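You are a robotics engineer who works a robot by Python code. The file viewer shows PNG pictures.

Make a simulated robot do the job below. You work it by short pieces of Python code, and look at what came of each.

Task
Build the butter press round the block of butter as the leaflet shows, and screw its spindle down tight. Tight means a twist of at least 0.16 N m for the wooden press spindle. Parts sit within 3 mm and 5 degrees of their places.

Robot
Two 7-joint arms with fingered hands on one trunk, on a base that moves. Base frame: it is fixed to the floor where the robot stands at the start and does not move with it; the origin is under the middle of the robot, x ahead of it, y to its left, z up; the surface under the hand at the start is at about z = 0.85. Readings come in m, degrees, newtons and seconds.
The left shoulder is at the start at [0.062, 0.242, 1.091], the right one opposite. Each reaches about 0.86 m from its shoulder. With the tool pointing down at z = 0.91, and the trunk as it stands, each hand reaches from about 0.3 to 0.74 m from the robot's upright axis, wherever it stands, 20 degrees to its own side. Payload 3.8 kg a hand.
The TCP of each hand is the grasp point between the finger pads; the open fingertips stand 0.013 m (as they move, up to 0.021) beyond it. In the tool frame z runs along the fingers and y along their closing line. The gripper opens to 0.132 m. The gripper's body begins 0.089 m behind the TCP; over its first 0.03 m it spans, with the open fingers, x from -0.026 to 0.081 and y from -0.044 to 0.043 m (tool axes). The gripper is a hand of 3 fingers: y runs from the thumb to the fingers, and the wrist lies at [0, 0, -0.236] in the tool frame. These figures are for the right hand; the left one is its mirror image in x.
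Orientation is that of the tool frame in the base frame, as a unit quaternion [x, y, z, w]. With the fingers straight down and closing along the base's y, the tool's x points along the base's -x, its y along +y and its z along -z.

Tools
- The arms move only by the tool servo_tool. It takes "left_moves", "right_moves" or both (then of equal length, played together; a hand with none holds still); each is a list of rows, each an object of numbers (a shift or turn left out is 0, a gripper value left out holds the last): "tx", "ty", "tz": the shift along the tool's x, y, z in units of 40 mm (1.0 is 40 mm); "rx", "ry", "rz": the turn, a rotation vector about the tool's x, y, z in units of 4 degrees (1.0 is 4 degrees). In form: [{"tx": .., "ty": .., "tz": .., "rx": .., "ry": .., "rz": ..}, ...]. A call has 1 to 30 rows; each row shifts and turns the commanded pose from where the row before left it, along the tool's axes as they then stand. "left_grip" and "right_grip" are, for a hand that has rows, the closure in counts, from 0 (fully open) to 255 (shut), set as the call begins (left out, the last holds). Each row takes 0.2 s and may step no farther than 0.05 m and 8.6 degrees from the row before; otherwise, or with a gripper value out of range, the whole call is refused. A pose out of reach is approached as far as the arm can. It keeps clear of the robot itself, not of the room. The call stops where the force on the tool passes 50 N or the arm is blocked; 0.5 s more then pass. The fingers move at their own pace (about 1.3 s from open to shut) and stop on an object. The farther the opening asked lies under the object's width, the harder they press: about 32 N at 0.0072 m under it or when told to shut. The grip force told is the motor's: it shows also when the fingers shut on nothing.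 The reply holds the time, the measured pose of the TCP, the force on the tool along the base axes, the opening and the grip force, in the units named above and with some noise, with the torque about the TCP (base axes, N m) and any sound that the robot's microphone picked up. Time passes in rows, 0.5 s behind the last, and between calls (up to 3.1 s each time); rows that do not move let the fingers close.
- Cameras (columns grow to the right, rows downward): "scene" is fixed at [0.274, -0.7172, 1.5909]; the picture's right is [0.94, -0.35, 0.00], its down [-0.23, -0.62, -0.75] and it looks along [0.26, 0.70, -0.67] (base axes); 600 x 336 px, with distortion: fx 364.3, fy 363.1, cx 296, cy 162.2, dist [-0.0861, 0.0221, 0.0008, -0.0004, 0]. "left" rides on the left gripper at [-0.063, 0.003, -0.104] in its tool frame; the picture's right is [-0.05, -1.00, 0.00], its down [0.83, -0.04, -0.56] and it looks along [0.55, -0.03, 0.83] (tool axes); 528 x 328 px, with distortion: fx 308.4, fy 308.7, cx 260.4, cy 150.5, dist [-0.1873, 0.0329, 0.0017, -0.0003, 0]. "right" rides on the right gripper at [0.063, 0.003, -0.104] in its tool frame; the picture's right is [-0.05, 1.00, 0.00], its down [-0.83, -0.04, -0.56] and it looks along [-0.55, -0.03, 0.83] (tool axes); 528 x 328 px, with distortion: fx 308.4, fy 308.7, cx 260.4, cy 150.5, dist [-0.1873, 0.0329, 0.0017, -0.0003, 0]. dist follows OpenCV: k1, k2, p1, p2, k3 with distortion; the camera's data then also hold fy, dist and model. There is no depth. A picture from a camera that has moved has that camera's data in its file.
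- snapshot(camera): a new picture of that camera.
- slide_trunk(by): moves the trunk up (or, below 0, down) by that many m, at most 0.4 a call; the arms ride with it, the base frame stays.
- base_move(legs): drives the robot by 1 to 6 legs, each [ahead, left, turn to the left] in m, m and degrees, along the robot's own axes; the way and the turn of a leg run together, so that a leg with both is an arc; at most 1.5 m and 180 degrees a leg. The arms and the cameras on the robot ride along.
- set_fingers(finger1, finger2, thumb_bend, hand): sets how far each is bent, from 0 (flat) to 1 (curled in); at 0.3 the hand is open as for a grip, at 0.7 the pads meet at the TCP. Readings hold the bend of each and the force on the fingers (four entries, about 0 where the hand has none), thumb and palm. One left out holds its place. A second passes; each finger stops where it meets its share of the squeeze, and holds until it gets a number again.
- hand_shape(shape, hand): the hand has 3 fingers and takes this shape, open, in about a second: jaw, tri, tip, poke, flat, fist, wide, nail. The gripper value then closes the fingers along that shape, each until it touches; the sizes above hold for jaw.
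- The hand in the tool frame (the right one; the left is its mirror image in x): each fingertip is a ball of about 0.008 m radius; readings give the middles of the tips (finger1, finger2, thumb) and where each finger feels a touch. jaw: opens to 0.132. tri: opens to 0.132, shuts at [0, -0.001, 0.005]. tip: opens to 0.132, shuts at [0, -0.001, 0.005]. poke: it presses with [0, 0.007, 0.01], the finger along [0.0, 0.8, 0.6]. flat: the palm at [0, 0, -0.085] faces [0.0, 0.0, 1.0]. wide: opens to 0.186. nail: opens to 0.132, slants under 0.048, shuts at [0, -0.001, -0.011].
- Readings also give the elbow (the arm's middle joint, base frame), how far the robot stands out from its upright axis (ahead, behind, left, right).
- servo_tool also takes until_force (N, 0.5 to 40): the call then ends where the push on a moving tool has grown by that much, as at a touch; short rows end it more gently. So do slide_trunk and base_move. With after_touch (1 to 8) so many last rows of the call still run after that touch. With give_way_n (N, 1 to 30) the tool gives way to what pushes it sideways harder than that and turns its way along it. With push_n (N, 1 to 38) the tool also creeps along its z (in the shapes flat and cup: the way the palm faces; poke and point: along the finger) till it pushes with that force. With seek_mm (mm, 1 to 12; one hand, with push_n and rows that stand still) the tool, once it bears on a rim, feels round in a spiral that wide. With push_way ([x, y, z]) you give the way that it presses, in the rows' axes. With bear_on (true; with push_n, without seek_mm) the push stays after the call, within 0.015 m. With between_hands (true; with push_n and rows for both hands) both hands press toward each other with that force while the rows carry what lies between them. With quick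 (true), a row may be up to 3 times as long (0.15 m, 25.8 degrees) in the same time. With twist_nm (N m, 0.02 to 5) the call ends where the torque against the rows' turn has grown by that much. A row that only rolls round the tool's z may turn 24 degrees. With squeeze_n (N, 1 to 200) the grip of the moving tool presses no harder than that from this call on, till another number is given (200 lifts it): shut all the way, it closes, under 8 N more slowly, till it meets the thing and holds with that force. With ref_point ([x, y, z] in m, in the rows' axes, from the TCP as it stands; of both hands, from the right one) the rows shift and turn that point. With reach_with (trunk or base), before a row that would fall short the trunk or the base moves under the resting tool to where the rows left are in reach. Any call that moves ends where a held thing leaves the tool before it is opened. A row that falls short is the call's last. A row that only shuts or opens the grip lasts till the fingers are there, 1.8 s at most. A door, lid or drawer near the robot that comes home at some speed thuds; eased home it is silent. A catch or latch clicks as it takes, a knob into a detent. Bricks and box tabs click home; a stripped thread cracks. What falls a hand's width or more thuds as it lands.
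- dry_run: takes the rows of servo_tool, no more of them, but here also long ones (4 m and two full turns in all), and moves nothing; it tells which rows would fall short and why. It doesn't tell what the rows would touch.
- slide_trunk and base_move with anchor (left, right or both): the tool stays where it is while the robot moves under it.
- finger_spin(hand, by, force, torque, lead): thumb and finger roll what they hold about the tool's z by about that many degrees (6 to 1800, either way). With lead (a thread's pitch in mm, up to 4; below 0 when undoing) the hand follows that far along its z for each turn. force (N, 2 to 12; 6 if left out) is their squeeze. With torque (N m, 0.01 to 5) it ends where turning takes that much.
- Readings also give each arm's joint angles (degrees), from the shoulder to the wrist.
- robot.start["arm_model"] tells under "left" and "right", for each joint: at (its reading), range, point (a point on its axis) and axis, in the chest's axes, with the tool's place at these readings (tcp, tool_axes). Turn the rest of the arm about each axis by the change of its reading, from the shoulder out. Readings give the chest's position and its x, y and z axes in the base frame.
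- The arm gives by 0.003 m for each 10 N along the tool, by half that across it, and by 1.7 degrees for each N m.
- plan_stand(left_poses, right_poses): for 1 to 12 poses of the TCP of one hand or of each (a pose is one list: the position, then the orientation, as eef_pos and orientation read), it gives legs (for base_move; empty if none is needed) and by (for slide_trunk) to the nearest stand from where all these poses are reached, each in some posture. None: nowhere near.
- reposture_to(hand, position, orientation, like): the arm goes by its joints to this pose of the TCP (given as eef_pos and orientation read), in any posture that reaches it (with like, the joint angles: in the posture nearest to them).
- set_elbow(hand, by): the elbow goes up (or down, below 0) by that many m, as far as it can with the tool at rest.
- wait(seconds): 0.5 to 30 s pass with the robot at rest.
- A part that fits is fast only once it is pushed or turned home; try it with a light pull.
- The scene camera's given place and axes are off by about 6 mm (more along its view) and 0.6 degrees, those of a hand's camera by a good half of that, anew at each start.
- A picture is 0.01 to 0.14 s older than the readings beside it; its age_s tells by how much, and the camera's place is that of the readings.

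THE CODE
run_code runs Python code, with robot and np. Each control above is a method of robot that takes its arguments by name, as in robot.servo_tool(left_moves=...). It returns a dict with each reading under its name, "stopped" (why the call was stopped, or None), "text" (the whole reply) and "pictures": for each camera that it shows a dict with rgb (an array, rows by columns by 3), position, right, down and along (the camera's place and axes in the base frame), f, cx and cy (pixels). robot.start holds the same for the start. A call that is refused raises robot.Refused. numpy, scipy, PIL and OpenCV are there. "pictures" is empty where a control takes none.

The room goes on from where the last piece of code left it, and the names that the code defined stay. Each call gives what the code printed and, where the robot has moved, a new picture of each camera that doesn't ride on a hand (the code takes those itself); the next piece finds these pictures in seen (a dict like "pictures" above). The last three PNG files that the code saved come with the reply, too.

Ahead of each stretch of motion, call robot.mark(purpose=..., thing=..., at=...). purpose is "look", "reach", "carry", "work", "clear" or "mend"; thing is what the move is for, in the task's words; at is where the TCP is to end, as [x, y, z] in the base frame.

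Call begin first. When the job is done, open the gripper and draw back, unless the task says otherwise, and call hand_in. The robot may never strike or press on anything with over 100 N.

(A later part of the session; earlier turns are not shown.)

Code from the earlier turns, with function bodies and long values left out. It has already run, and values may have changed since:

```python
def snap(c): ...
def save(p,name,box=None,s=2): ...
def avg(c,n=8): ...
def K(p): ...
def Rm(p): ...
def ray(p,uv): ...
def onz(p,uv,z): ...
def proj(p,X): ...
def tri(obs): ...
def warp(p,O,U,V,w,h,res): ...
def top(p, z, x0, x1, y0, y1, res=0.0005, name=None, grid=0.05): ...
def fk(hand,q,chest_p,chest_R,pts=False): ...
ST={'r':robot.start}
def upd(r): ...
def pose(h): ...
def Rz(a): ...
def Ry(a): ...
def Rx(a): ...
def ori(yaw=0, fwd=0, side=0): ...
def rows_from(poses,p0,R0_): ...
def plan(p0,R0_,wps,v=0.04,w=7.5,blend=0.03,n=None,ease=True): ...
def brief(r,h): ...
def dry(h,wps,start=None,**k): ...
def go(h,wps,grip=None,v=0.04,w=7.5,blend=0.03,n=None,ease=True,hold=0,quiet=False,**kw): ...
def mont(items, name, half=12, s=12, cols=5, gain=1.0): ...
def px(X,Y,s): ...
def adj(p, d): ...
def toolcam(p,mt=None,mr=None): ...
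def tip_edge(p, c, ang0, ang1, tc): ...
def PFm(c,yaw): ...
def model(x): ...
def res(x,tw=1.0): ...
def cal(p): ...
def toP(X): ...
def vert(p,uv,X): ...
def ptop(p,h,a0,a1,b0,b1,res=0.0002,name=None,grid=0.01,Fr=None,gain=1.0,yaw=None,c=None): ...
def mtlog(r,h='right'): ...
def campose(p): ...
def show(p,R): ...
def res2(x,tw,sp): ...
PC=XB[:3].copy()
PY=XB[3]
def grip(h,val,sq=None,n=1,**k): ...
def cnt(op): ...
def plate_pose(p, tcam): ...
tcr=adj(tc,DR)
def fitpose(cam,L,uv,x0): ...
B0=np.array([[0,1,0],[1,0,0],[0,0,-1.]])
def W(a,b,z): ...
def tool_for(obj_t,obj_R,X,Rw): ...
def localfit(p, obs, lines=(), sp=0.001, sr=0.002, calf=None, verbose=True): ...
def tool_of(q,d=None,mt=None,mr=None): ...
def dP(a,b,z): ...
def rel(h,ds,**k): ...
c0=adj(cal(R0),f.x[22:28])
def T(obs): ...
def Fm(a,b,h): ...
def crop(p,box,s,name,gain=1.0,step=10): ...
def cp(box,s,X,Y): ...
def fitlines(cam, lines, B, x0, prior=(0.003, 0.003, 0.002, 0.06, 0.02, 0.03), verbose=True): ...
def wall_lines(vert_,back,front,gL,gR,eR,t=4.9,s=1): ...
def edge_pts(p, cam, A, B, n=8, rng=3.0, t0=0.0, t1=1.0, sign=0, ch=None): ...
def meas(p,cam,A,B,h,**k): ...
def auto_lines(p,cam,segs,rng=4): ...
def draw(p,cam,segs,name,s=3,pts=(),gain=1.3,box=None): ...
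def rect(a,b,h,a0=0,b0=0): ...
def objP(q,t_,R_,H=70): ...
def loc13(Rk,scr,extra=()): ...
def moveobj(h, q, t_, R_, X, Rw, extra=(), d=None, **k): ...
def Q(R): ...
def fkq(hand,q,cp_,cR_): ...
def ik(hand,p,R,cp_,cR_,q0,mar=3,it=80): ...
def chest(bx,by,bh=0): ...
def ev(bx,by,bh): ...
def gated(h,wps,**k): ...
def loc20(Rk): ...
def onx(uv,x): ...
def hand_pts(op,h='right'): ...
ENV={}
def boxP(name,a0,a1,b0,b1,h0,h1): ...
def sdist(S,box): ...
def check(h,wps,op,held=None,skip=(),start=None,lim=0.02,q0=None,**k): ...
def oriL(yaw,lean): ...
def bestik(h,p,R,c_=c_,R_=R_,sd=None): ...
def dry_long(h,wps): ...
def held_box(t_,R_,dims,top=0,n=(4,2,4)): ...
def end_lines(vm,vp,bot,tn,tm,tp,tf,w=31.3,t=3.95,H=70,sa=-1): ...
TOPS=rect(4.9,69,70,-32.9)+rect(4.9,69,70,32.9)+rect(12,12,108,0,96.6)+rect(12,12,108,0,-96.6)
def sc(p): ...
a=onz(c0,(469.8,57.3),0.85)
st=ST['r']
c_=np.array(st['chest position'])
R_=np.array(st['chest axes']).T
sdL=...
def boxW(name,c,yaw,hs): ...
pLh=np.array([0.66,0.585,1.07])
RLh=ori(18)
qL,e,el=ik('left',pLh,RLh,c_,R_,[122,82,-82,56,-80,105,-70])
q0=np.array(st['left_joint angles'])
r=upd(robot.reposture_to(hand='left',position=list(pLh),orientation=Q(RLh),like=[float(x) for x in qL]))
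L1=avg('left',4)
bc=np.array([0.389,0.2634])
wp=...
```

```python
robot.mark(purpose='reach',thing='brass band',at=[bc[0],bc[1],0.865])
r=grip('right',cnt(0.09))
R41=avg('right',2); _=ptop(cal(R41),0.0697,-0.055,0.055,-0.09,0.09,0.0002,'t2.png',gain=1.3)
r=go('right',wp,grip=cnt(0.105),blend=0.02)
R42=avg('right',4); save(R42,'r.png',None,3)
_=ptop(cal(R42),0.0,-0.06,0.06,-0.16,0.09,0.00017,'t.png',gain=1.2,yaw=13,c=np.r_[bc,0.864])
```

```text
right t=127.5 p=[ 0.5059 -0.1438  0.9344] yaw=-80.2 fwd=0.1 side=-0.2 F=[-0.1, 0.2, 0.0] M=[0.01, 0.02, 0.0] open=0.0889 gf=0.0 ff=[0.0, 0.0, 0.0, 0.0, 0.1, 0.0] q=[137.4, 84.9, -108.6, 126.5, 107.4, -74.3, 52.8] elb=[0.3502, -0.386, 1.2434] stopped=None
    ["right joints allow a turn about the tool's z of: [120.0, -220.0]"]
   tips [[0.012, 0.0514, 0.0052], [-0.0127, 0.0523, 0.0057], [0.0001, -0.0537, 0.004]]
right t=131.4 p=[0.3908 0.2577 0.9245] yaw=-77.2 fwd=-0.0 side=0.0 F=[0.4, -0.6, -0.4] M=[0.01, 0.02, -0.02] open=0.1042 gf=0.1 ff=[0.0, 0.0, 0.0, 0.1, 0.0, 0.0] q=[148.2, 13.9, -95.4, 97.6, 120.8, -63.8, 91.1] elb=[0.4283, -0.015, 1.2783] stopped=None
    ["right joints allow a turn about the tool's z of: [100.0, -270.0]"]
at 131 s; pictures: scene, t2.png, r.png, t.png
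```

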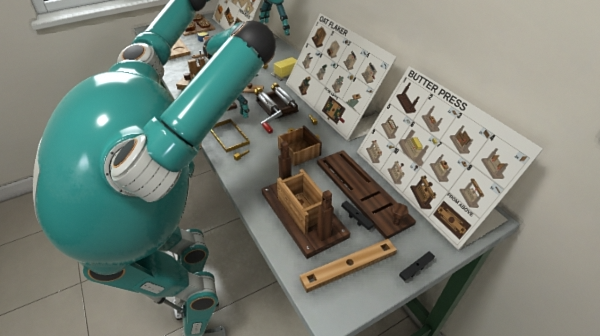

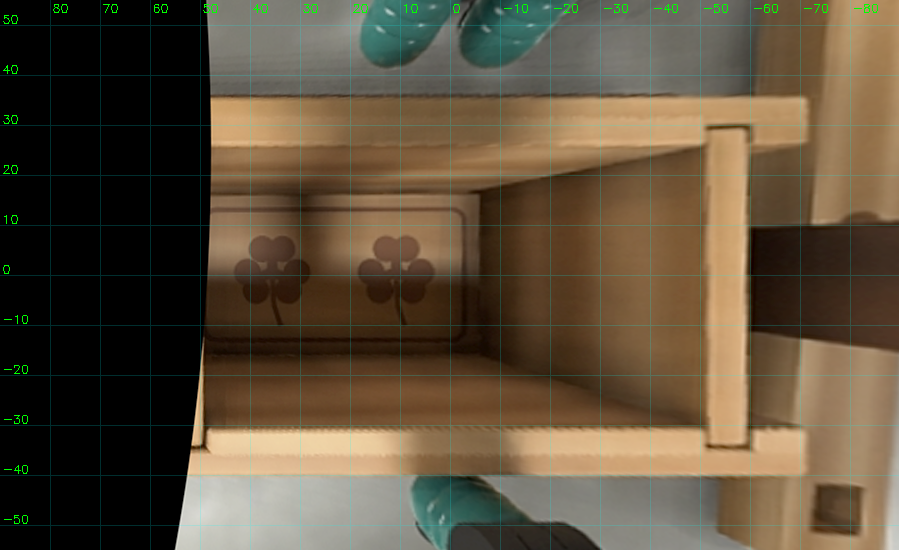

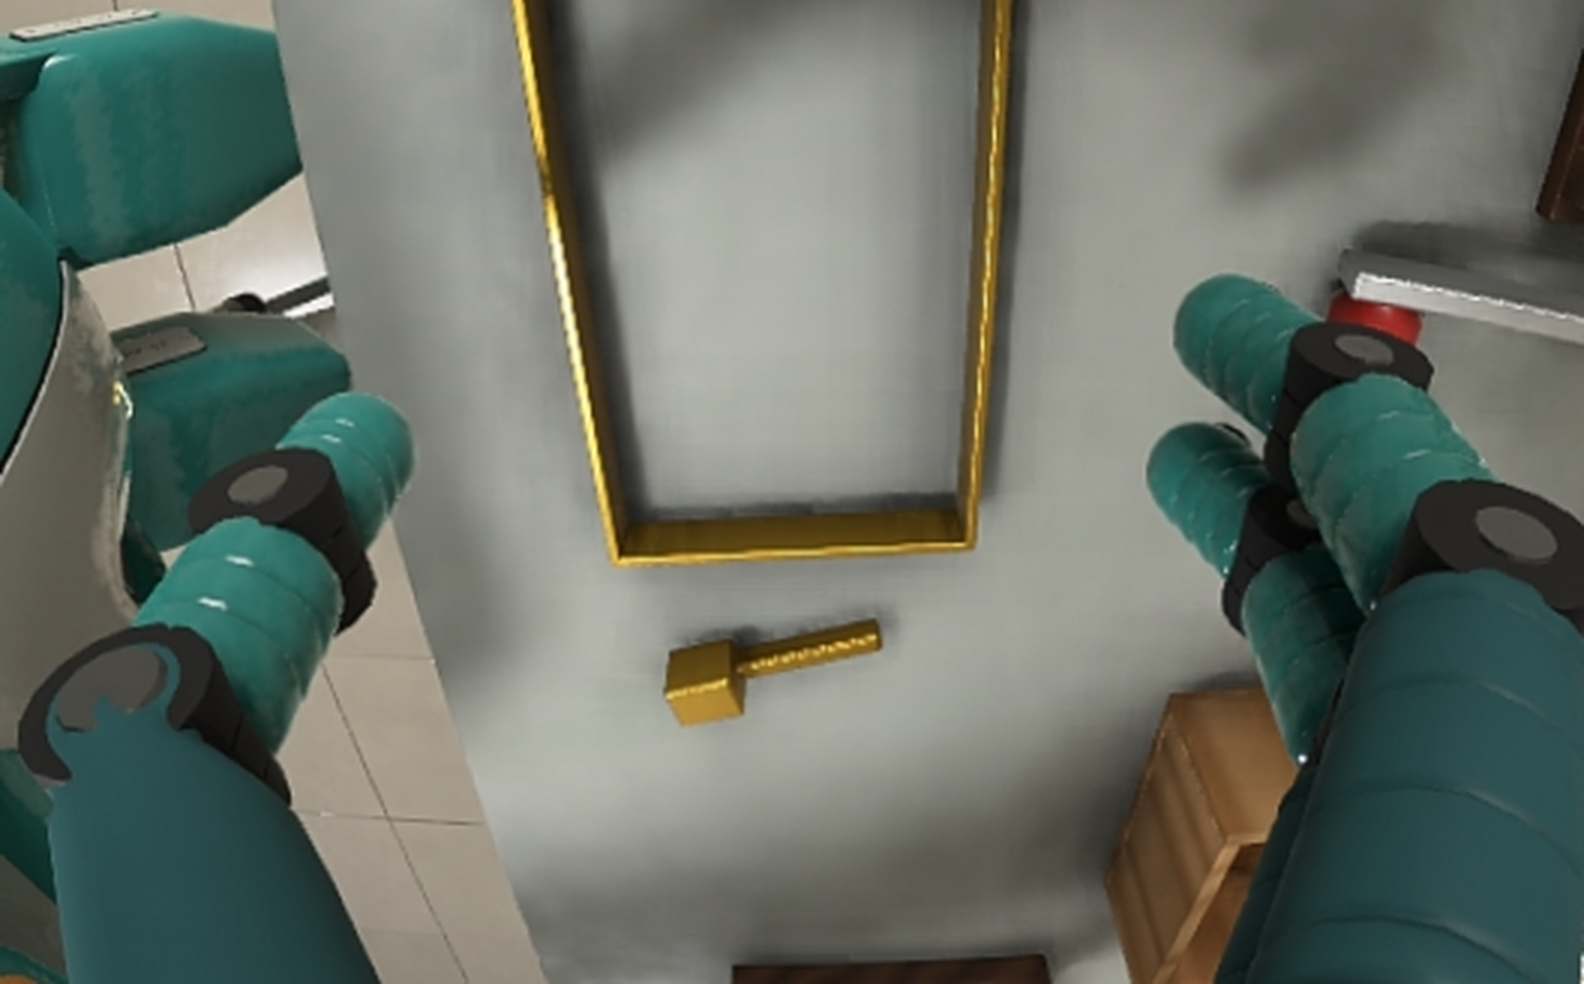

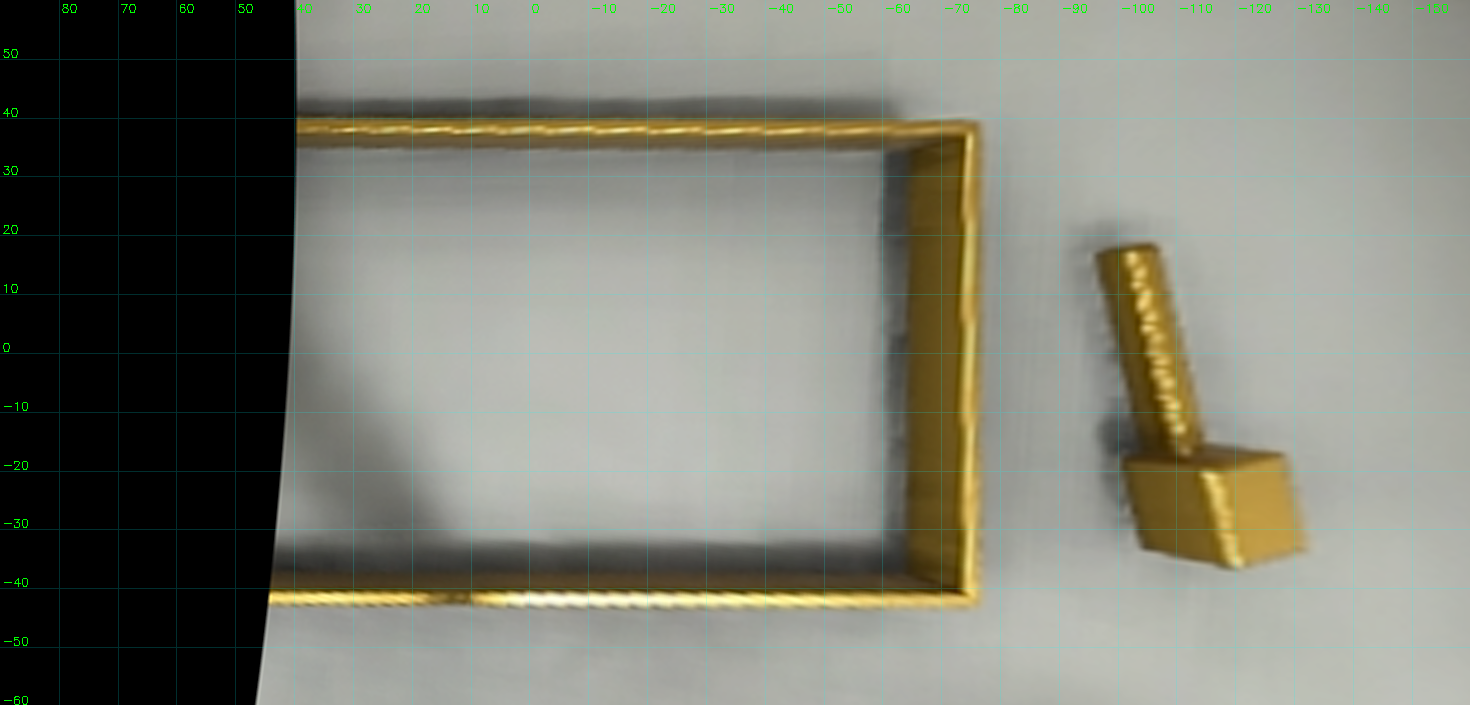

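```python
GB=PFm(np.r_[bc,0.864],13); bcen=GB(-0.0017,-0.0035)
p,R=tool_of(cal(R42)); tg=GB(-0.0015,-0.0085,0.0007); d=tg-p; print(d)
r=rel('right',[(np.r_[d[:2],d[2]+0.02],ori(13.25-90)@R.T),np.array([0,0,-0.012])],v=0.02,blend=0.005,grip=cnt(0.1),quiet=True)
r=rel('right',[np.array([0,0,-0.008])],v=0.003,ease=False,until_force=2.5)
r=grip('right',255,14)
R43=avg('right',4); save(R43,'r.png',None,3)
```

```text
[-0.00118331 -0.00110592 -0.05894456]
right t=133.9 p=[0.3893 0.254  0.8659] yaw=-76.8 fwd=-0.0 side=0.0 F=[0.4, -0.1, -0.7] M=[-0.03, 0.0, 0.04] open=0.0996 gf=0.0 ff=[0.0, 0.0, 0.0, 0.0, 0.0, 0.0] q=[145.0, 10.2, -100.4, 98.7, 115.8, -57.7, 93.7] elb=[0.439, 0.0005, 1.251] stopped=None
    ["right joints allow a turn about the tool's z of: [110.0, -270.0]"]
right t=135.4 p=[0.3895 0.2539 0.8658] yaw=-76.8 fwd=-0.1 side=0.1 F=[0.7, -0.7, -0.6] M=[0.0, 0.01, 0.01] open=0.0783 gf=14.2 ff=[4.3, 4.1, 0.1, 0.1, 7.9, 0.0] q=[145.0, 10.3, -100.4, 98.7, 115.8, -57.7, 93.7] elb=[0.439, 0.0005, 1.251] stopped=None
    ["right joints allow a turn about the tool's z of: [110.0, -270.0]"]
   tips [[0.0124, 0.0458, 0.0048], [-0.0125, 0.0456, 0.0053], [-0.0004, -0.0497, 0.004]]
at 135 s; pictures: scene, r.png
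```

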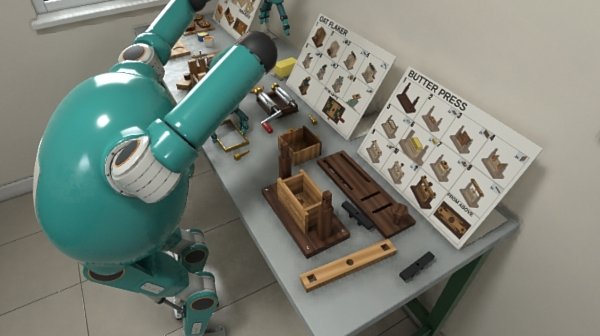

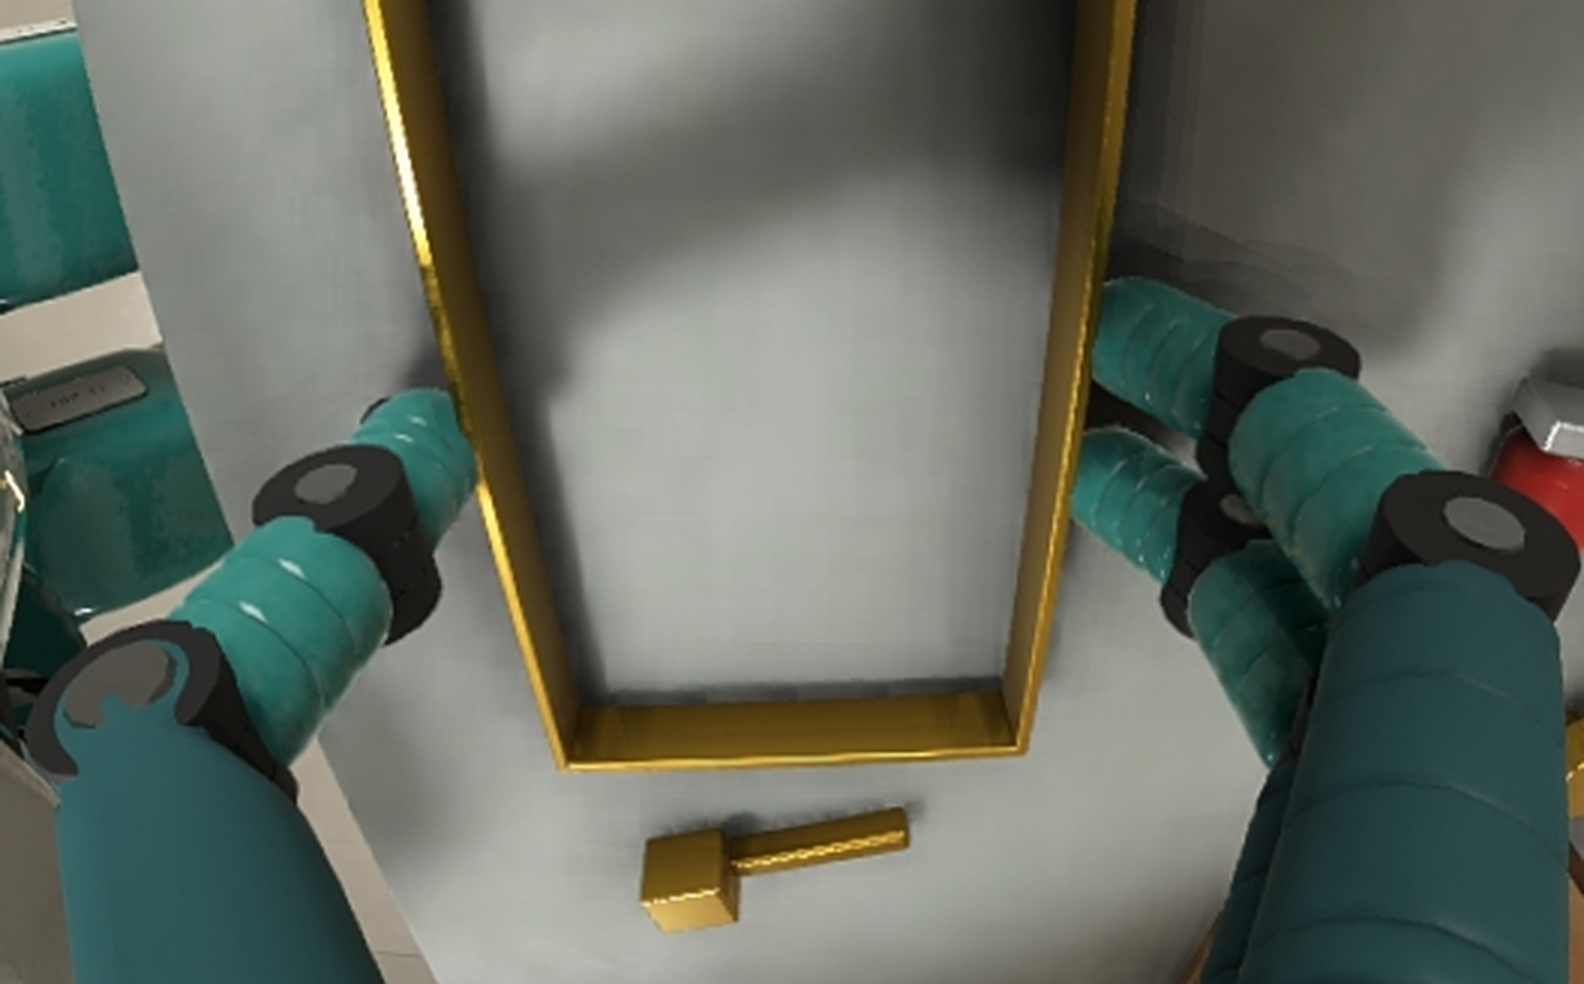

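```python
robot.mark(purpose='carry',thing='brass band over the walls onto their ledges',at=list(Fm(0,-5,58)))
r=rel('right',[np.array([0,-0.003,0.035])],v=0.015); print(r['right_fingertips'])
R44=avg('right',4); save(R44,'r.png',None,3)
```

```text
right t=136.6 p=[0.389  0.252  0.9021] yaw=-76.7 fwd=0.2 side=-0.0 F=[0.1, -0.3, -1.8] M=[-0.01, -0.02, 0.03] open=0.076 gf=13.5 ff=[6.6, 6.6, 0.0, 0.0, 13.1, 0.1] q=[146.8, 13.1, -97.0, 99.0, 118.6, -62.0, 92.1] elb=[0.4365, -0.013, 1.2678] stopped=None
    ["right joints allow a turn about the tool's z of: [100.0, -270.0]"]
[[0.0124, 0.0458, 0.0048], [-0.0125, 0.0455, 0.0055], [-0.0001, -0.0495, 0.0036]]
at 137 s; pictures: scene, r.png
```

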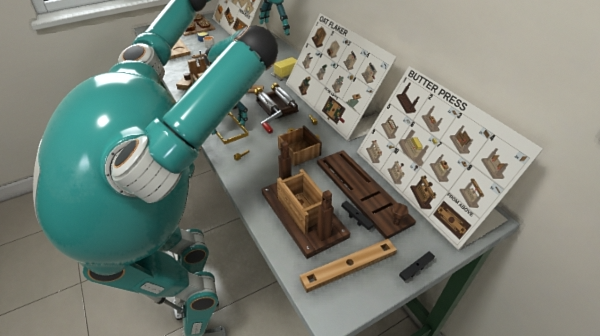

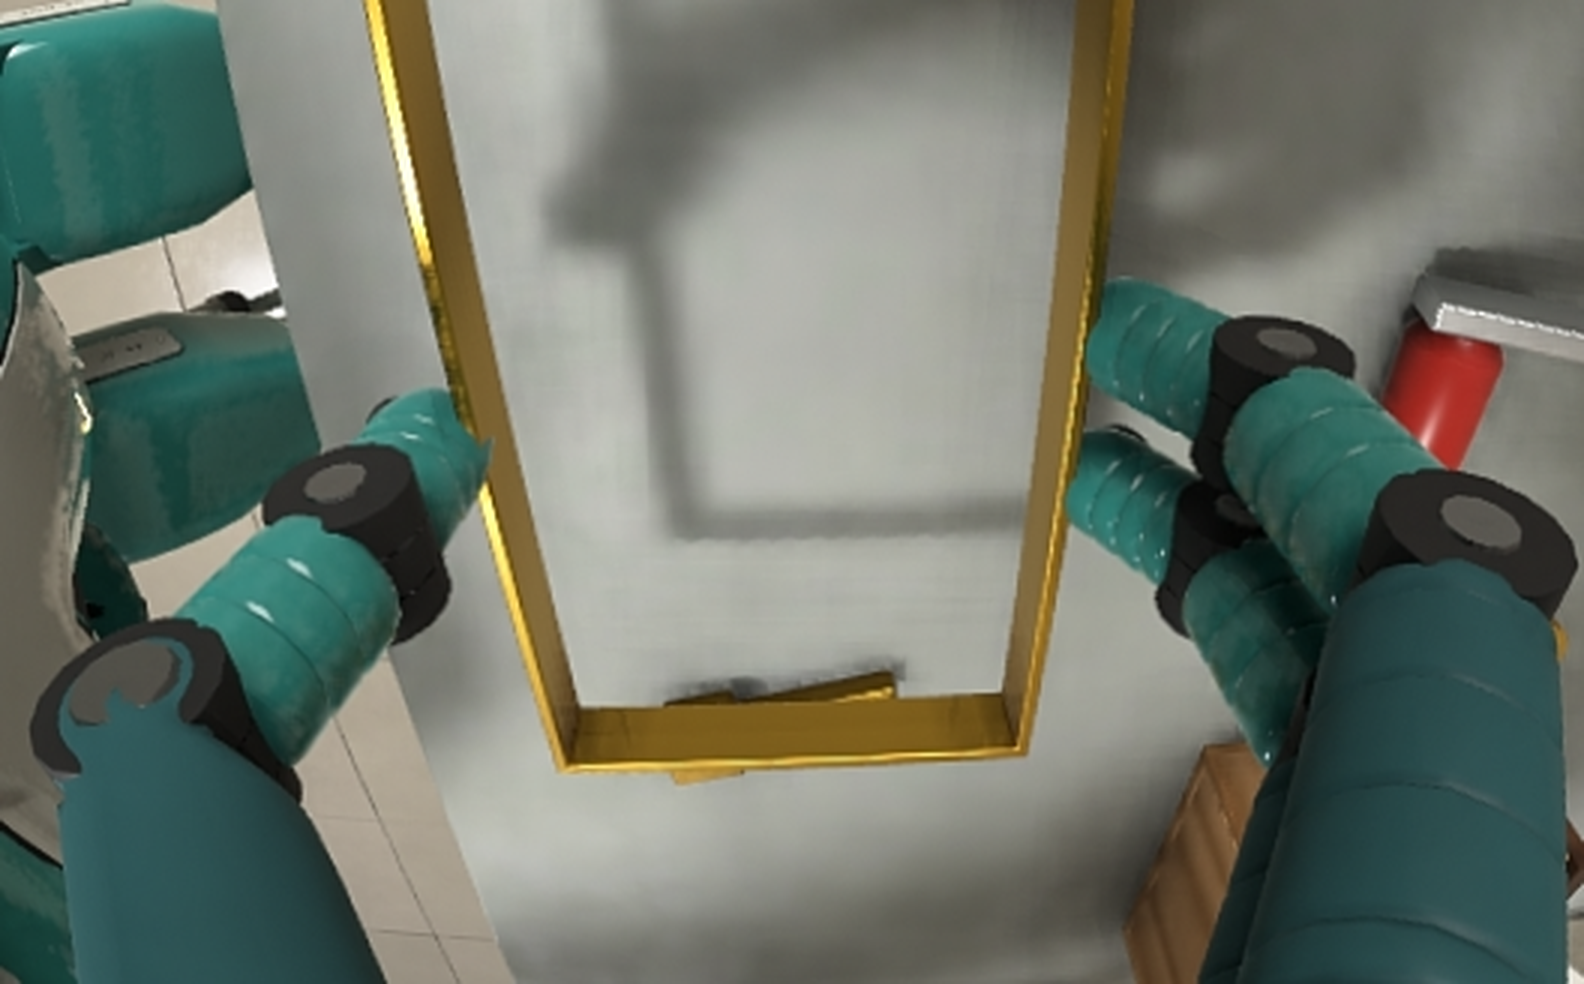

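```python
wi,li,tb,hb=38.8,70.3,2.5,13.8
def band_lines(p,t_,R_):
    Ls=[]
    for A,B,n in [((-wi,35,-hb),(-wi,-62,-hb),7),((wi,35,-hb),(wi,-62,-hb),7),((-32,-li,-hb),(-22,-li,-hb),2),((25,-li,-hb),(33,-li,-hb),2),((-wi-tb,35,0),(-wi-tb,5,0),3),((-wi-tb,-35,0),(-wi-tb,-68,0),3),((wi+tb,35,0),(wi+tb,18,0),2),((wi+tb,-40,0),(wi+tb,-68,0),3),((-36,-li-tb,0),(-28,-li-tb,0),2),((10,-li-tb,0),(36,-li-tb,0),3)]:
        for u in edge_pts(p,tcr,t_+R_@np.array(A)/1000,t_+R_@np.array(B)/1000,n=n,rng=2.5): Ls.append((A,B,u))
    return Ls
Lm=[((-wi,0,-hb),(-wi,-60,-hb),px(430,10,3)),((-wi,0,-hb),(-wi,-60,-hb),px(579,706,3)),((wi,0,-hb),(wi,-60,-hb),px(1075,10,3)),((wi,0,-hb),(wi,-60,-hb),px(1002,692,3)),((-30,-li,-hb),(30,-li,-hb),px(600,709,3)),((-30,-li,-hb),(30,-li,-hb),px(980,694,3)),
((-wi-tb,0,0),(-wi-tb,-60,0),px(364,10,3)),((-wi-tb,0,0),(-wi-tb,-60,0),px(558,770,3)),((wi+tb,0,0),(wi+tb,-60,0),px(1134,10,3)),((wi+tb,0,0),(wi+tb,-60,0),px(1028,752,3)),((-30,-li-tb,0),(30,-li-tb,0),px(600,773,3)),((-30,-li-tb,0),(30,-li-tb,0),px(1000,757,3))]
bt_,bR=fitlines(tcr,Lm,B0,np.array([0.005,-0.002,0.002,0,0,0]),prior=(.004,.004,.002,.03,.03,.03))
Lb=band_lines(R44,bt_,bR); bt_,bR=fitlines(tcr,Lb,B0,np.array([0.005,-0.002,0.002,0,0,0]),prior=(.004,.004,.002,.03,.03,.03))
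p,R=tool_of(cal(R43)); print((p+R@bt_).round(4))
HB=held_box(bt_,bR,(83,146,14),n=(3,5,2))
pT,RT=tool_for(bt_,bR,Fm(0,0,70+14+8),Rz(PY)); show(pT,RT)
o=pose('right')[0]
wp=[(np.array([0.40,0.22,0.99]),None),(Fm(-20,230,182),RT),(Fm(0,20,185),None),(pT+[0,0,0.075],None),(pT,None)]
qe=check('right',wp,0.08,held=HB,blend=0.02)
```

```text
[ 6.05 -2.04  0.32] [ 0.21 -0.49  0.28] res [ 0.1  0.7 -0.3 -0.6  0.7  0.7  0.  -0.4  0.2  0.3 -0.7 -0.7]
[ 7.19 -2.27  0.24] [-0.35 -0.61  0.36] res [ 0.7  0.7  0.8  0.4  0.6  0.5  0.2 -0.4 -0.3 -0.5 -0.5 -0.4 -0.6 -0.1
  1.6 -0.3  1.   0.6 -0.9 -0.3 -0.2 -1.  -0.2 -0.2  0.6  0.3  0.1  0.2
  0.4 -0.9 -0.9  0.4 -1.8  0.1]
[0.3858 0.26   0.8646]
[ 0.504  -0.1436  0.964 ] yaw -79.80 fwd -0.61 side -0.35
ik err 0.3 q [ 136.   87. -100.  125.  111.  -80.   51.] | tenonL-held 8@0.83, wallF-held 9@0.98, wallN-held 9@0.98, wallN-th 12@0.98, postL-held 12@0.94, postR-held 12@0.94, wallF-f2 13@0.98, wallF-f1 13@0.98, tenonR-held 15@0.90, endL-held 16@0.98, endR-held 16@0.98
at 137 s; pictures: none, as the robot has not moved
```

```python
wp=[(np.array([0.40,0.22,0.99]),None),(Fm(-20,230,184),RT),(pT+[0,0,0.098],None),(pT,None)]
qe=check('right',wp,0.08,held=HB,blend=0.015)
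r=gated('right',wp,blend=0.015,v=0.035); print(r['right_fingertips'])
R45=avg('right',5); save(R45,'r.png',None,3)
```

```text
ik err 0.3 q [ 136.   87. -100.  125.  111.  -80.   52.] | wallF-held 9@0.98, wallN-held 9@0.98, wallN-th 12@0.98, postL-held 12@0.94, postR-held 12@0.94, wallF-f2 13@0.98, wallF-f1 13@0.98, tenonL-held 15@0.86, tenonR-held 15@0.86, endL-held 16@0.98, endR-held 16@0.98
19 every row is in reach
right fingertips at the last pose, as now bent (base frame): [[0.548, -0.123, 0.958], [0.552, -0.147, 0.957], [0.457, -0.152, 0.959]]
right t=140.8 p=[ 0.5053 -0.1435  0.9628] yaw=-79.3 fwd=-0.3 side=-0.1 F=[-0.3, -0.1, -1.6] M=[-0.03, -0.03, 0.01] open=0.076 gf=13.8 ff=[6.5, 6.4, 0.0, 0.0, 13.0, 0.0] q=[134.5, 86.7, -99.9, 125.4, 110.1, -80.0, 51.5] elb=[0.3434, -0.3932, 1.2404] stopped=None
    ["right joints allow a turn about the tool's z of: [120.0, -220.0]"]
[[0.0121, 0.0451, 0.0052], [-0.0125, 0.0455, 0.0055], [-0.0001, -0.0495, 0.0036]]
at 141 s; pictures: scene, r.png
```

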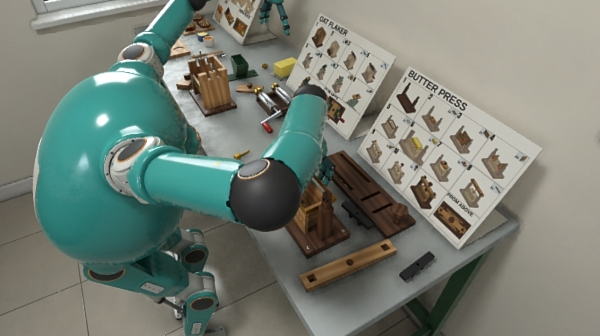

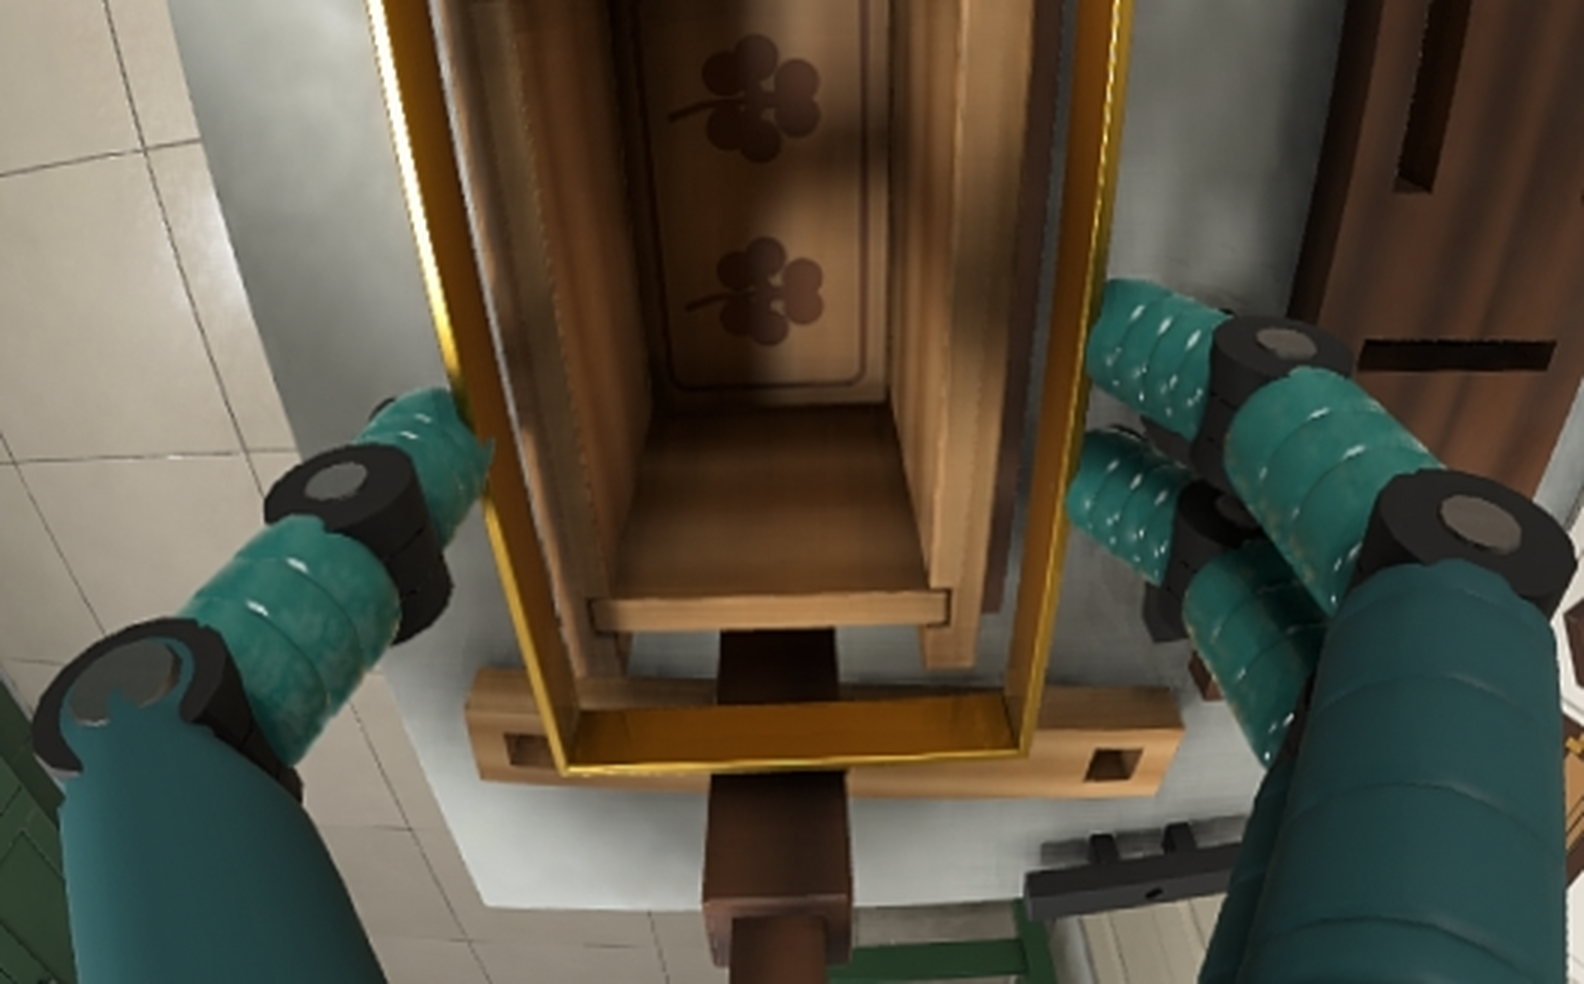

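```python
def box_lines(p,cam,rng=3.5):
    return auto_lines(p,cam,[((37.8,35,69.5),(37.8,-62,69.5),8),((28.1,35,69.5),(28.1,-45,69.5),5),((-37.8,35,69.5),(-37.8,-5,69.5),4),((-28.1,35,69.5),(-28.1,-45,69.5),5),((30,-69.3,69.5),(36,-69.3,69.5),2),((-30,-69.3,69.5),(-36,-69.3,69.5),2),((-8,-58.4,69.5),(8,-58.4,69.5),2)],rng=rng)
c45=cal(R45)
man=[(Fm(37.8,0,69.5),Fm(37.8,-60,69.5),px(1033,10,3)),(Fm(37.8,0,69.5),Fm(37.8,-60,69.5),px(974,660,3)),(Fm(-37.8,0,69.5),Fm(-37.8,-60,69.5),px(444,10,3)),(Fm(-37.8,0,69.5),Fm(-37.8,-60,69.5),px(580,672,3)),(Fm(30,-69.3,69.5),Fm(36,-69.3,69.5),px(950,668,3)),(Fm(30,-69.3,69.5),Fm(36,-69.3,69.5),px(605,677,3))]
q45=localfit(R45,[],man,sp=0.002); ls=box_lines(R45,q45,2); q45=localfit(R45,[],ls,sp=0.002)
draw(R45,q45,TOPS,'m.png',pts=[l[2] for l in ls],gain=1.6)
bt2,bR2=fitlines(tcr,Lm,B0,np.array([0.005,-0.002,0.001,0,-0.006,0]),prior=(.004,.004,.002,.01,.004,.03))
for t_,R2 in ((bt_,bR),(bt2,bR2)):
    p,R=objP(q45,t_,R2,13.8); print([(toP(p+R@(t_+R2@np.array([a,b,-hb])/1000))*1000).round(1) for a in (-wi,wi) for b in (-li,li)])
```

```text
cam shift (press axes, mm) [0.88 3.67 0.03] rot [ 0.01 -0.04  0.05] res [ 0.2 -0.1  0.1 -0.4  0.2 -0.1]
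cam shift (press axes, mm) [ 1.14  2.27 -0.93] rot [ 0.06 -0.    0.04] res [ 0.5  1.1  1.3 -0.  -0.1 -0.  -0.2  0.4 -0.5 -0.7 -0.  -0.8 -0.2 -2.4
  0.  -0.  -0.2  0.5 -0.   0.6  0.4 -0.2  0.4  0.2 -0.3 -0.7 -1.1 -1. ]
[ 5.94 -2.05  0.32] [ 0.17 -0.42  0.28] res [ 0.   0.8 -0.3 -0.6  0.7  0.7 -0.  -0.3  0.2  0.2 -0.7 -0.8]
top [ 2.5  1.7 90.2] foot [ 2.6  1.7 76.4] ypr [ 0.3  -0.15 -0.12]
[array([-35.8, -68.8,  76.4]), array([-36.6,  71.8,  76.1]), array([ 41.8, -68.4,  76.6]), array([41. , 72.2, 76.3])]
top [ 2.8  0.5 90.1] foot [ 2.7  0.5 76.3] ypr [0.38 0.37 0.07]
[array([-35.6, -70.1,  76.5]), array([-36.6,  70.5,  76.6]), array([ 42. , -69.6,  76. ]), array([41. , 71. , 76.1])]
at 141 s; pictures: m.png
```

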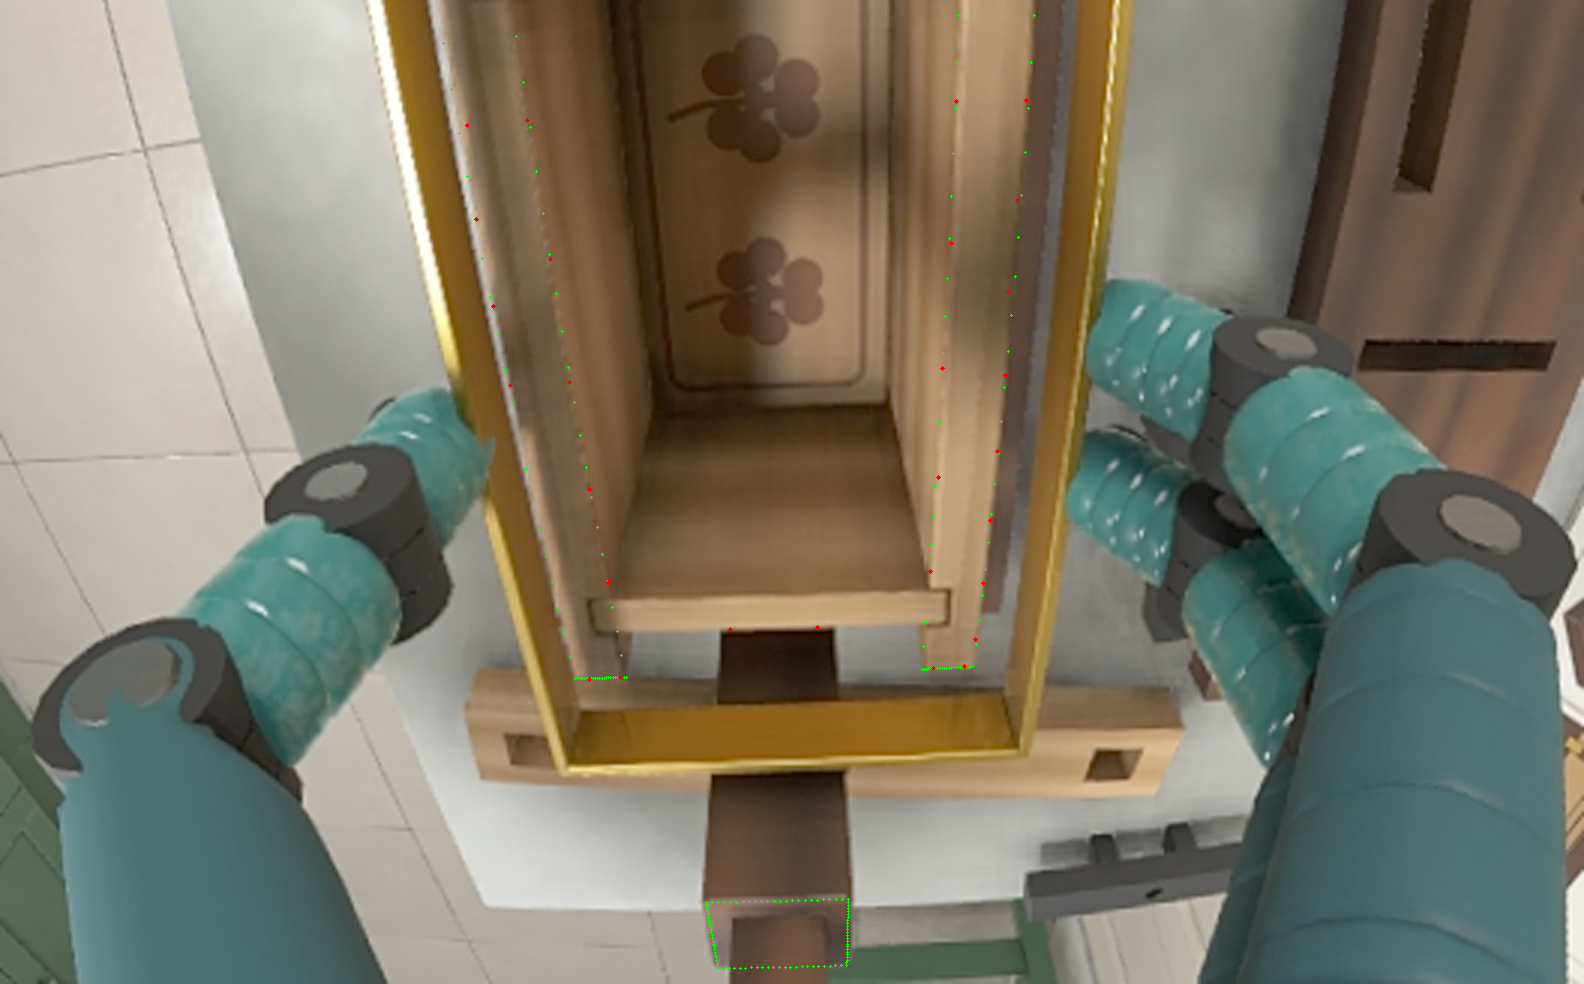

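```python
import inspect
save(R45,'a.png',s=2.5)
print(bt_,bR,bt2,bR2)
objP(q45,bt_,bR,14); objP(q45,bt2,bR2,14)
```

```text
[ 0.00719236 -0.00227431  0.0002398 ] [[-0.00619803  0.99992362  0.01069298]
 [ 0.99996165  0.00626373 -0.00612134]
 [-0.00618785  0.01065463 -0.99992409]] [ 0.00594409 -0.00205491  0.0003188 ] [[-0.00485296  0.99996138  0.00732699]
 [ 0.99998374  0.00483086  0.00303033]
 [ 0.00299481  0.00734158 -0.99996857]]
top [ 2.5  1.7 90.2] foot [ 2.6  1.7 76.2] ypr [ 0.3  -0.15 -0.12]
top [ 2.8  0.5 90.1] foot [ 2.7  0.5 76.1] ypr [0.38 0.37 0.07]
at 141 s; pictures: a.png
```

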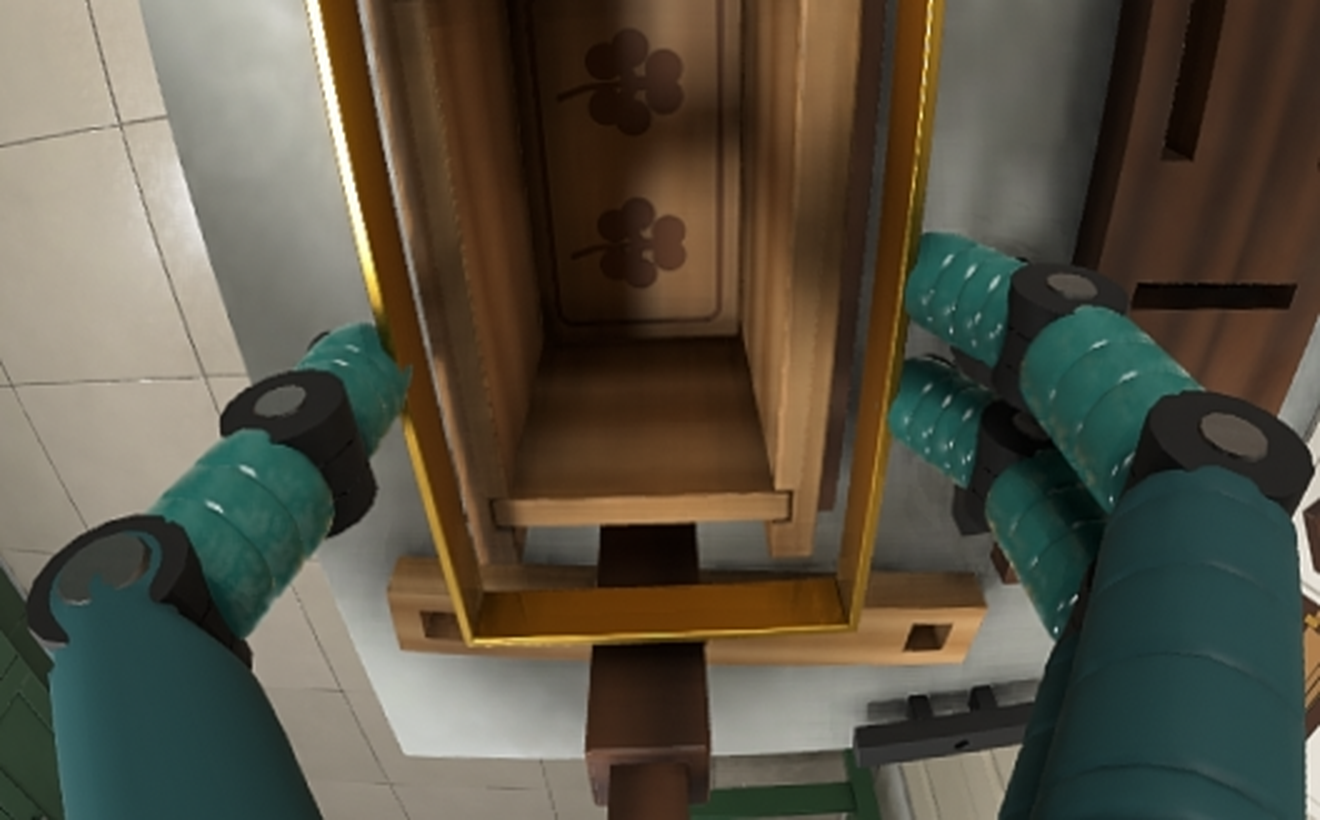

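```python
p,R=pose('right')
robot.mark(purpose='carry',thing='brass band',at=list(p+dP(-2.7,-1.1,-30)))
rel('right',[(dP(-2.7,-1.1,-4.8),Rz(-0.35))],v=0.004,hold=1)
R46=avg('right'); save(R46,'a.png',s=2.5)
c=cal(R46)
L=box_lines(R46,c); 
q46=localfit(R46,[],L,sp=0.0015)
objP(q46,bt_,bR,14); objP(q46,bt2,bR2,14)
save(R46,'b.png',(160,170,380,290),6)
```

```text
right t=141.5 p=[ 0.5029 -0.1439  0.9582] yaw=-79.9 fwd=-0.3 side=-0.1 F=[-0.3, 0.3, -1.5] M=[0.01, 0.04, 0.01] open=0.076 gf=14.3 ff=[6.4, 6.4, 0.1, 0.0, 12.9, 0.0] q=[134.0, 87.0, -100.1, 126.0, 109.4, -79.5, 52.3] elb=[0.3428, -0.3932, 1.2366] stopped=None
    ["right joints allow a turn about the tool's z of: [120.0, -220.0]"]
cam shift (press axes, mm) [0.93 1.06 0.66] rot [ 0.05 -0.01  0.01] res [ 0.4  0.8  0.5  0.8  0.2 -0.2 -0.  -5.2 -1.4 -2.8 -2.3 -0.1  1.5 -0.7
 -0.6  1.8 -0.7  0.3  0.3  1.4  0.1 -0.4  1.7  0.3  0.  -0.5 -0.9 -0.8]
top [ 1.2  0.6 86. ] foot [ 1.2  0.6 72. ] ypr [-0.29 -0.17 -0.05]
top [ 1.4 -0.6 85.9] foot [ 1.3 -0.6 71.9] ypr [-0.2   0.36  0.14]
at 142 s; pictures: scene, a.png, b.png
```

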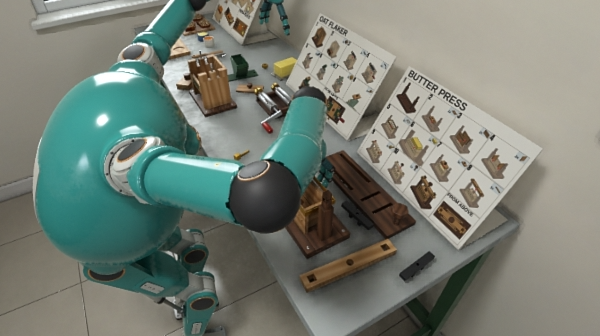

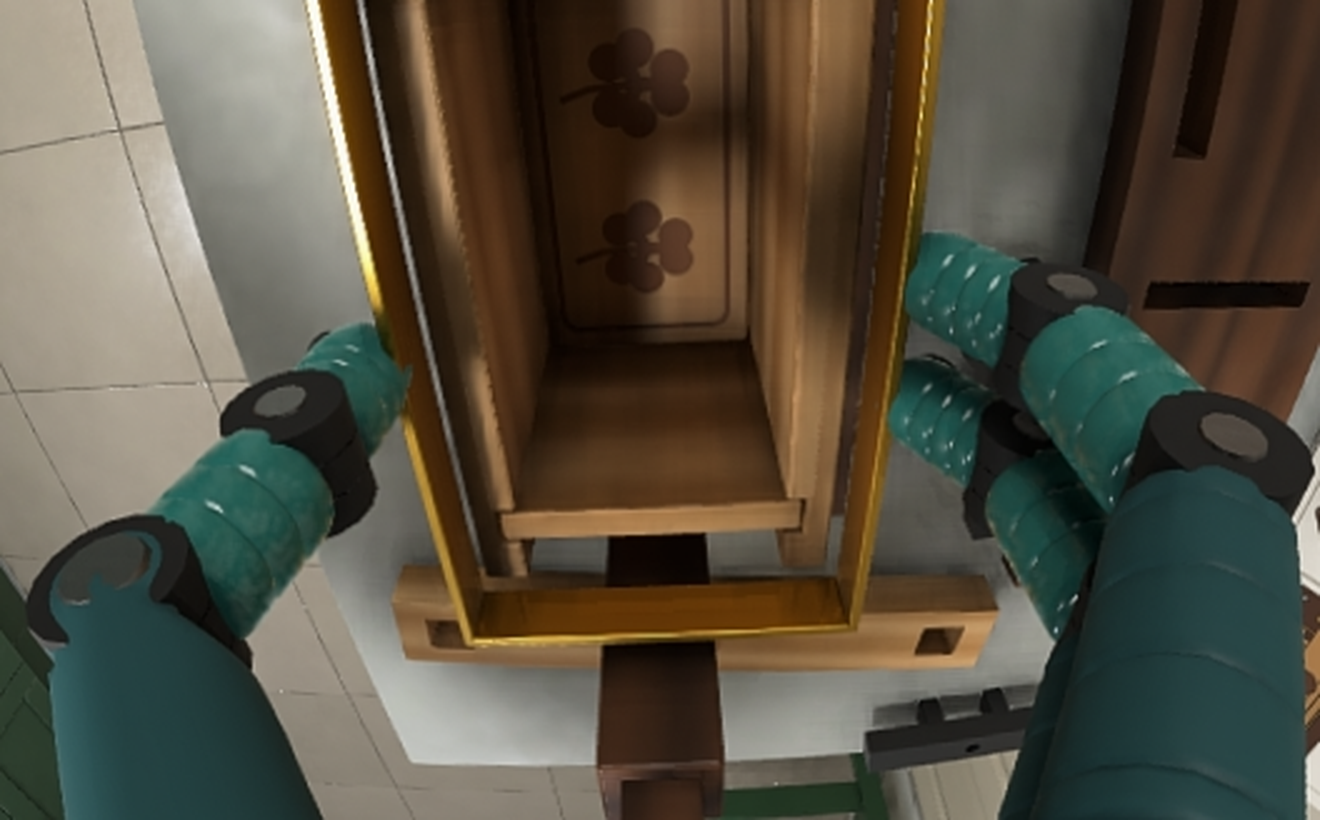

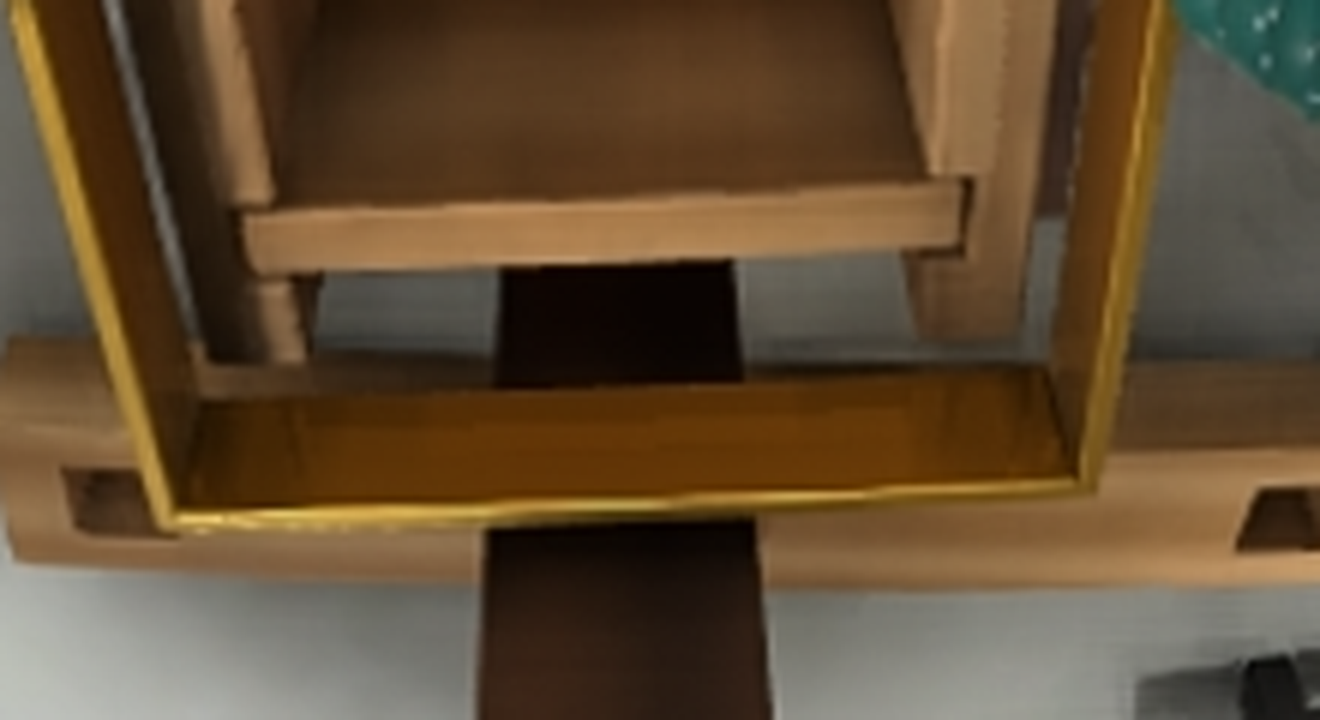

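```python
def PP(q,uv,h): return (toP(onz(q,uv,PC[2]+h/1000)).ravel()*1000).round(1)
f6=lambda X,Y:(160+(X+.5)/6-.5,170+(Y+.5)/6-.5)
for nm,uv,h in [('far wall out',f6(1021,338),69.7),('far wall in',f6(918,341),69.7),('near out',f6(207,362),69.7),('near in',f6(305,360),69.7),('band L',f6(200,402),72),('band R',f6(1047,367),72),('band top L',f6(180,512),86),('band top R',f6(1078,477),86)]:
    print(nm,PP(q46,uv,h))
ptop(q46,0.0705,-0.05,0.05,-0.08,0.05,res=0.00012,name='a.png',gain=1.6)
```

```text
far wall out [ 38.2 -69.8  69.7]
far wall in [ 28.6 -69.5  69.7]
near out [-37.5 -69.   69.7]
near in [-28.2 -69.   69.7]
band L [-38.4 -72.   72. ]
band R [ 40.4 -71.5  72. ]
band top L [-37.6 -70.5  86. ]
band top R [ 40.3 -70.2  86. ]
at 142 s; pictures: a.png
```

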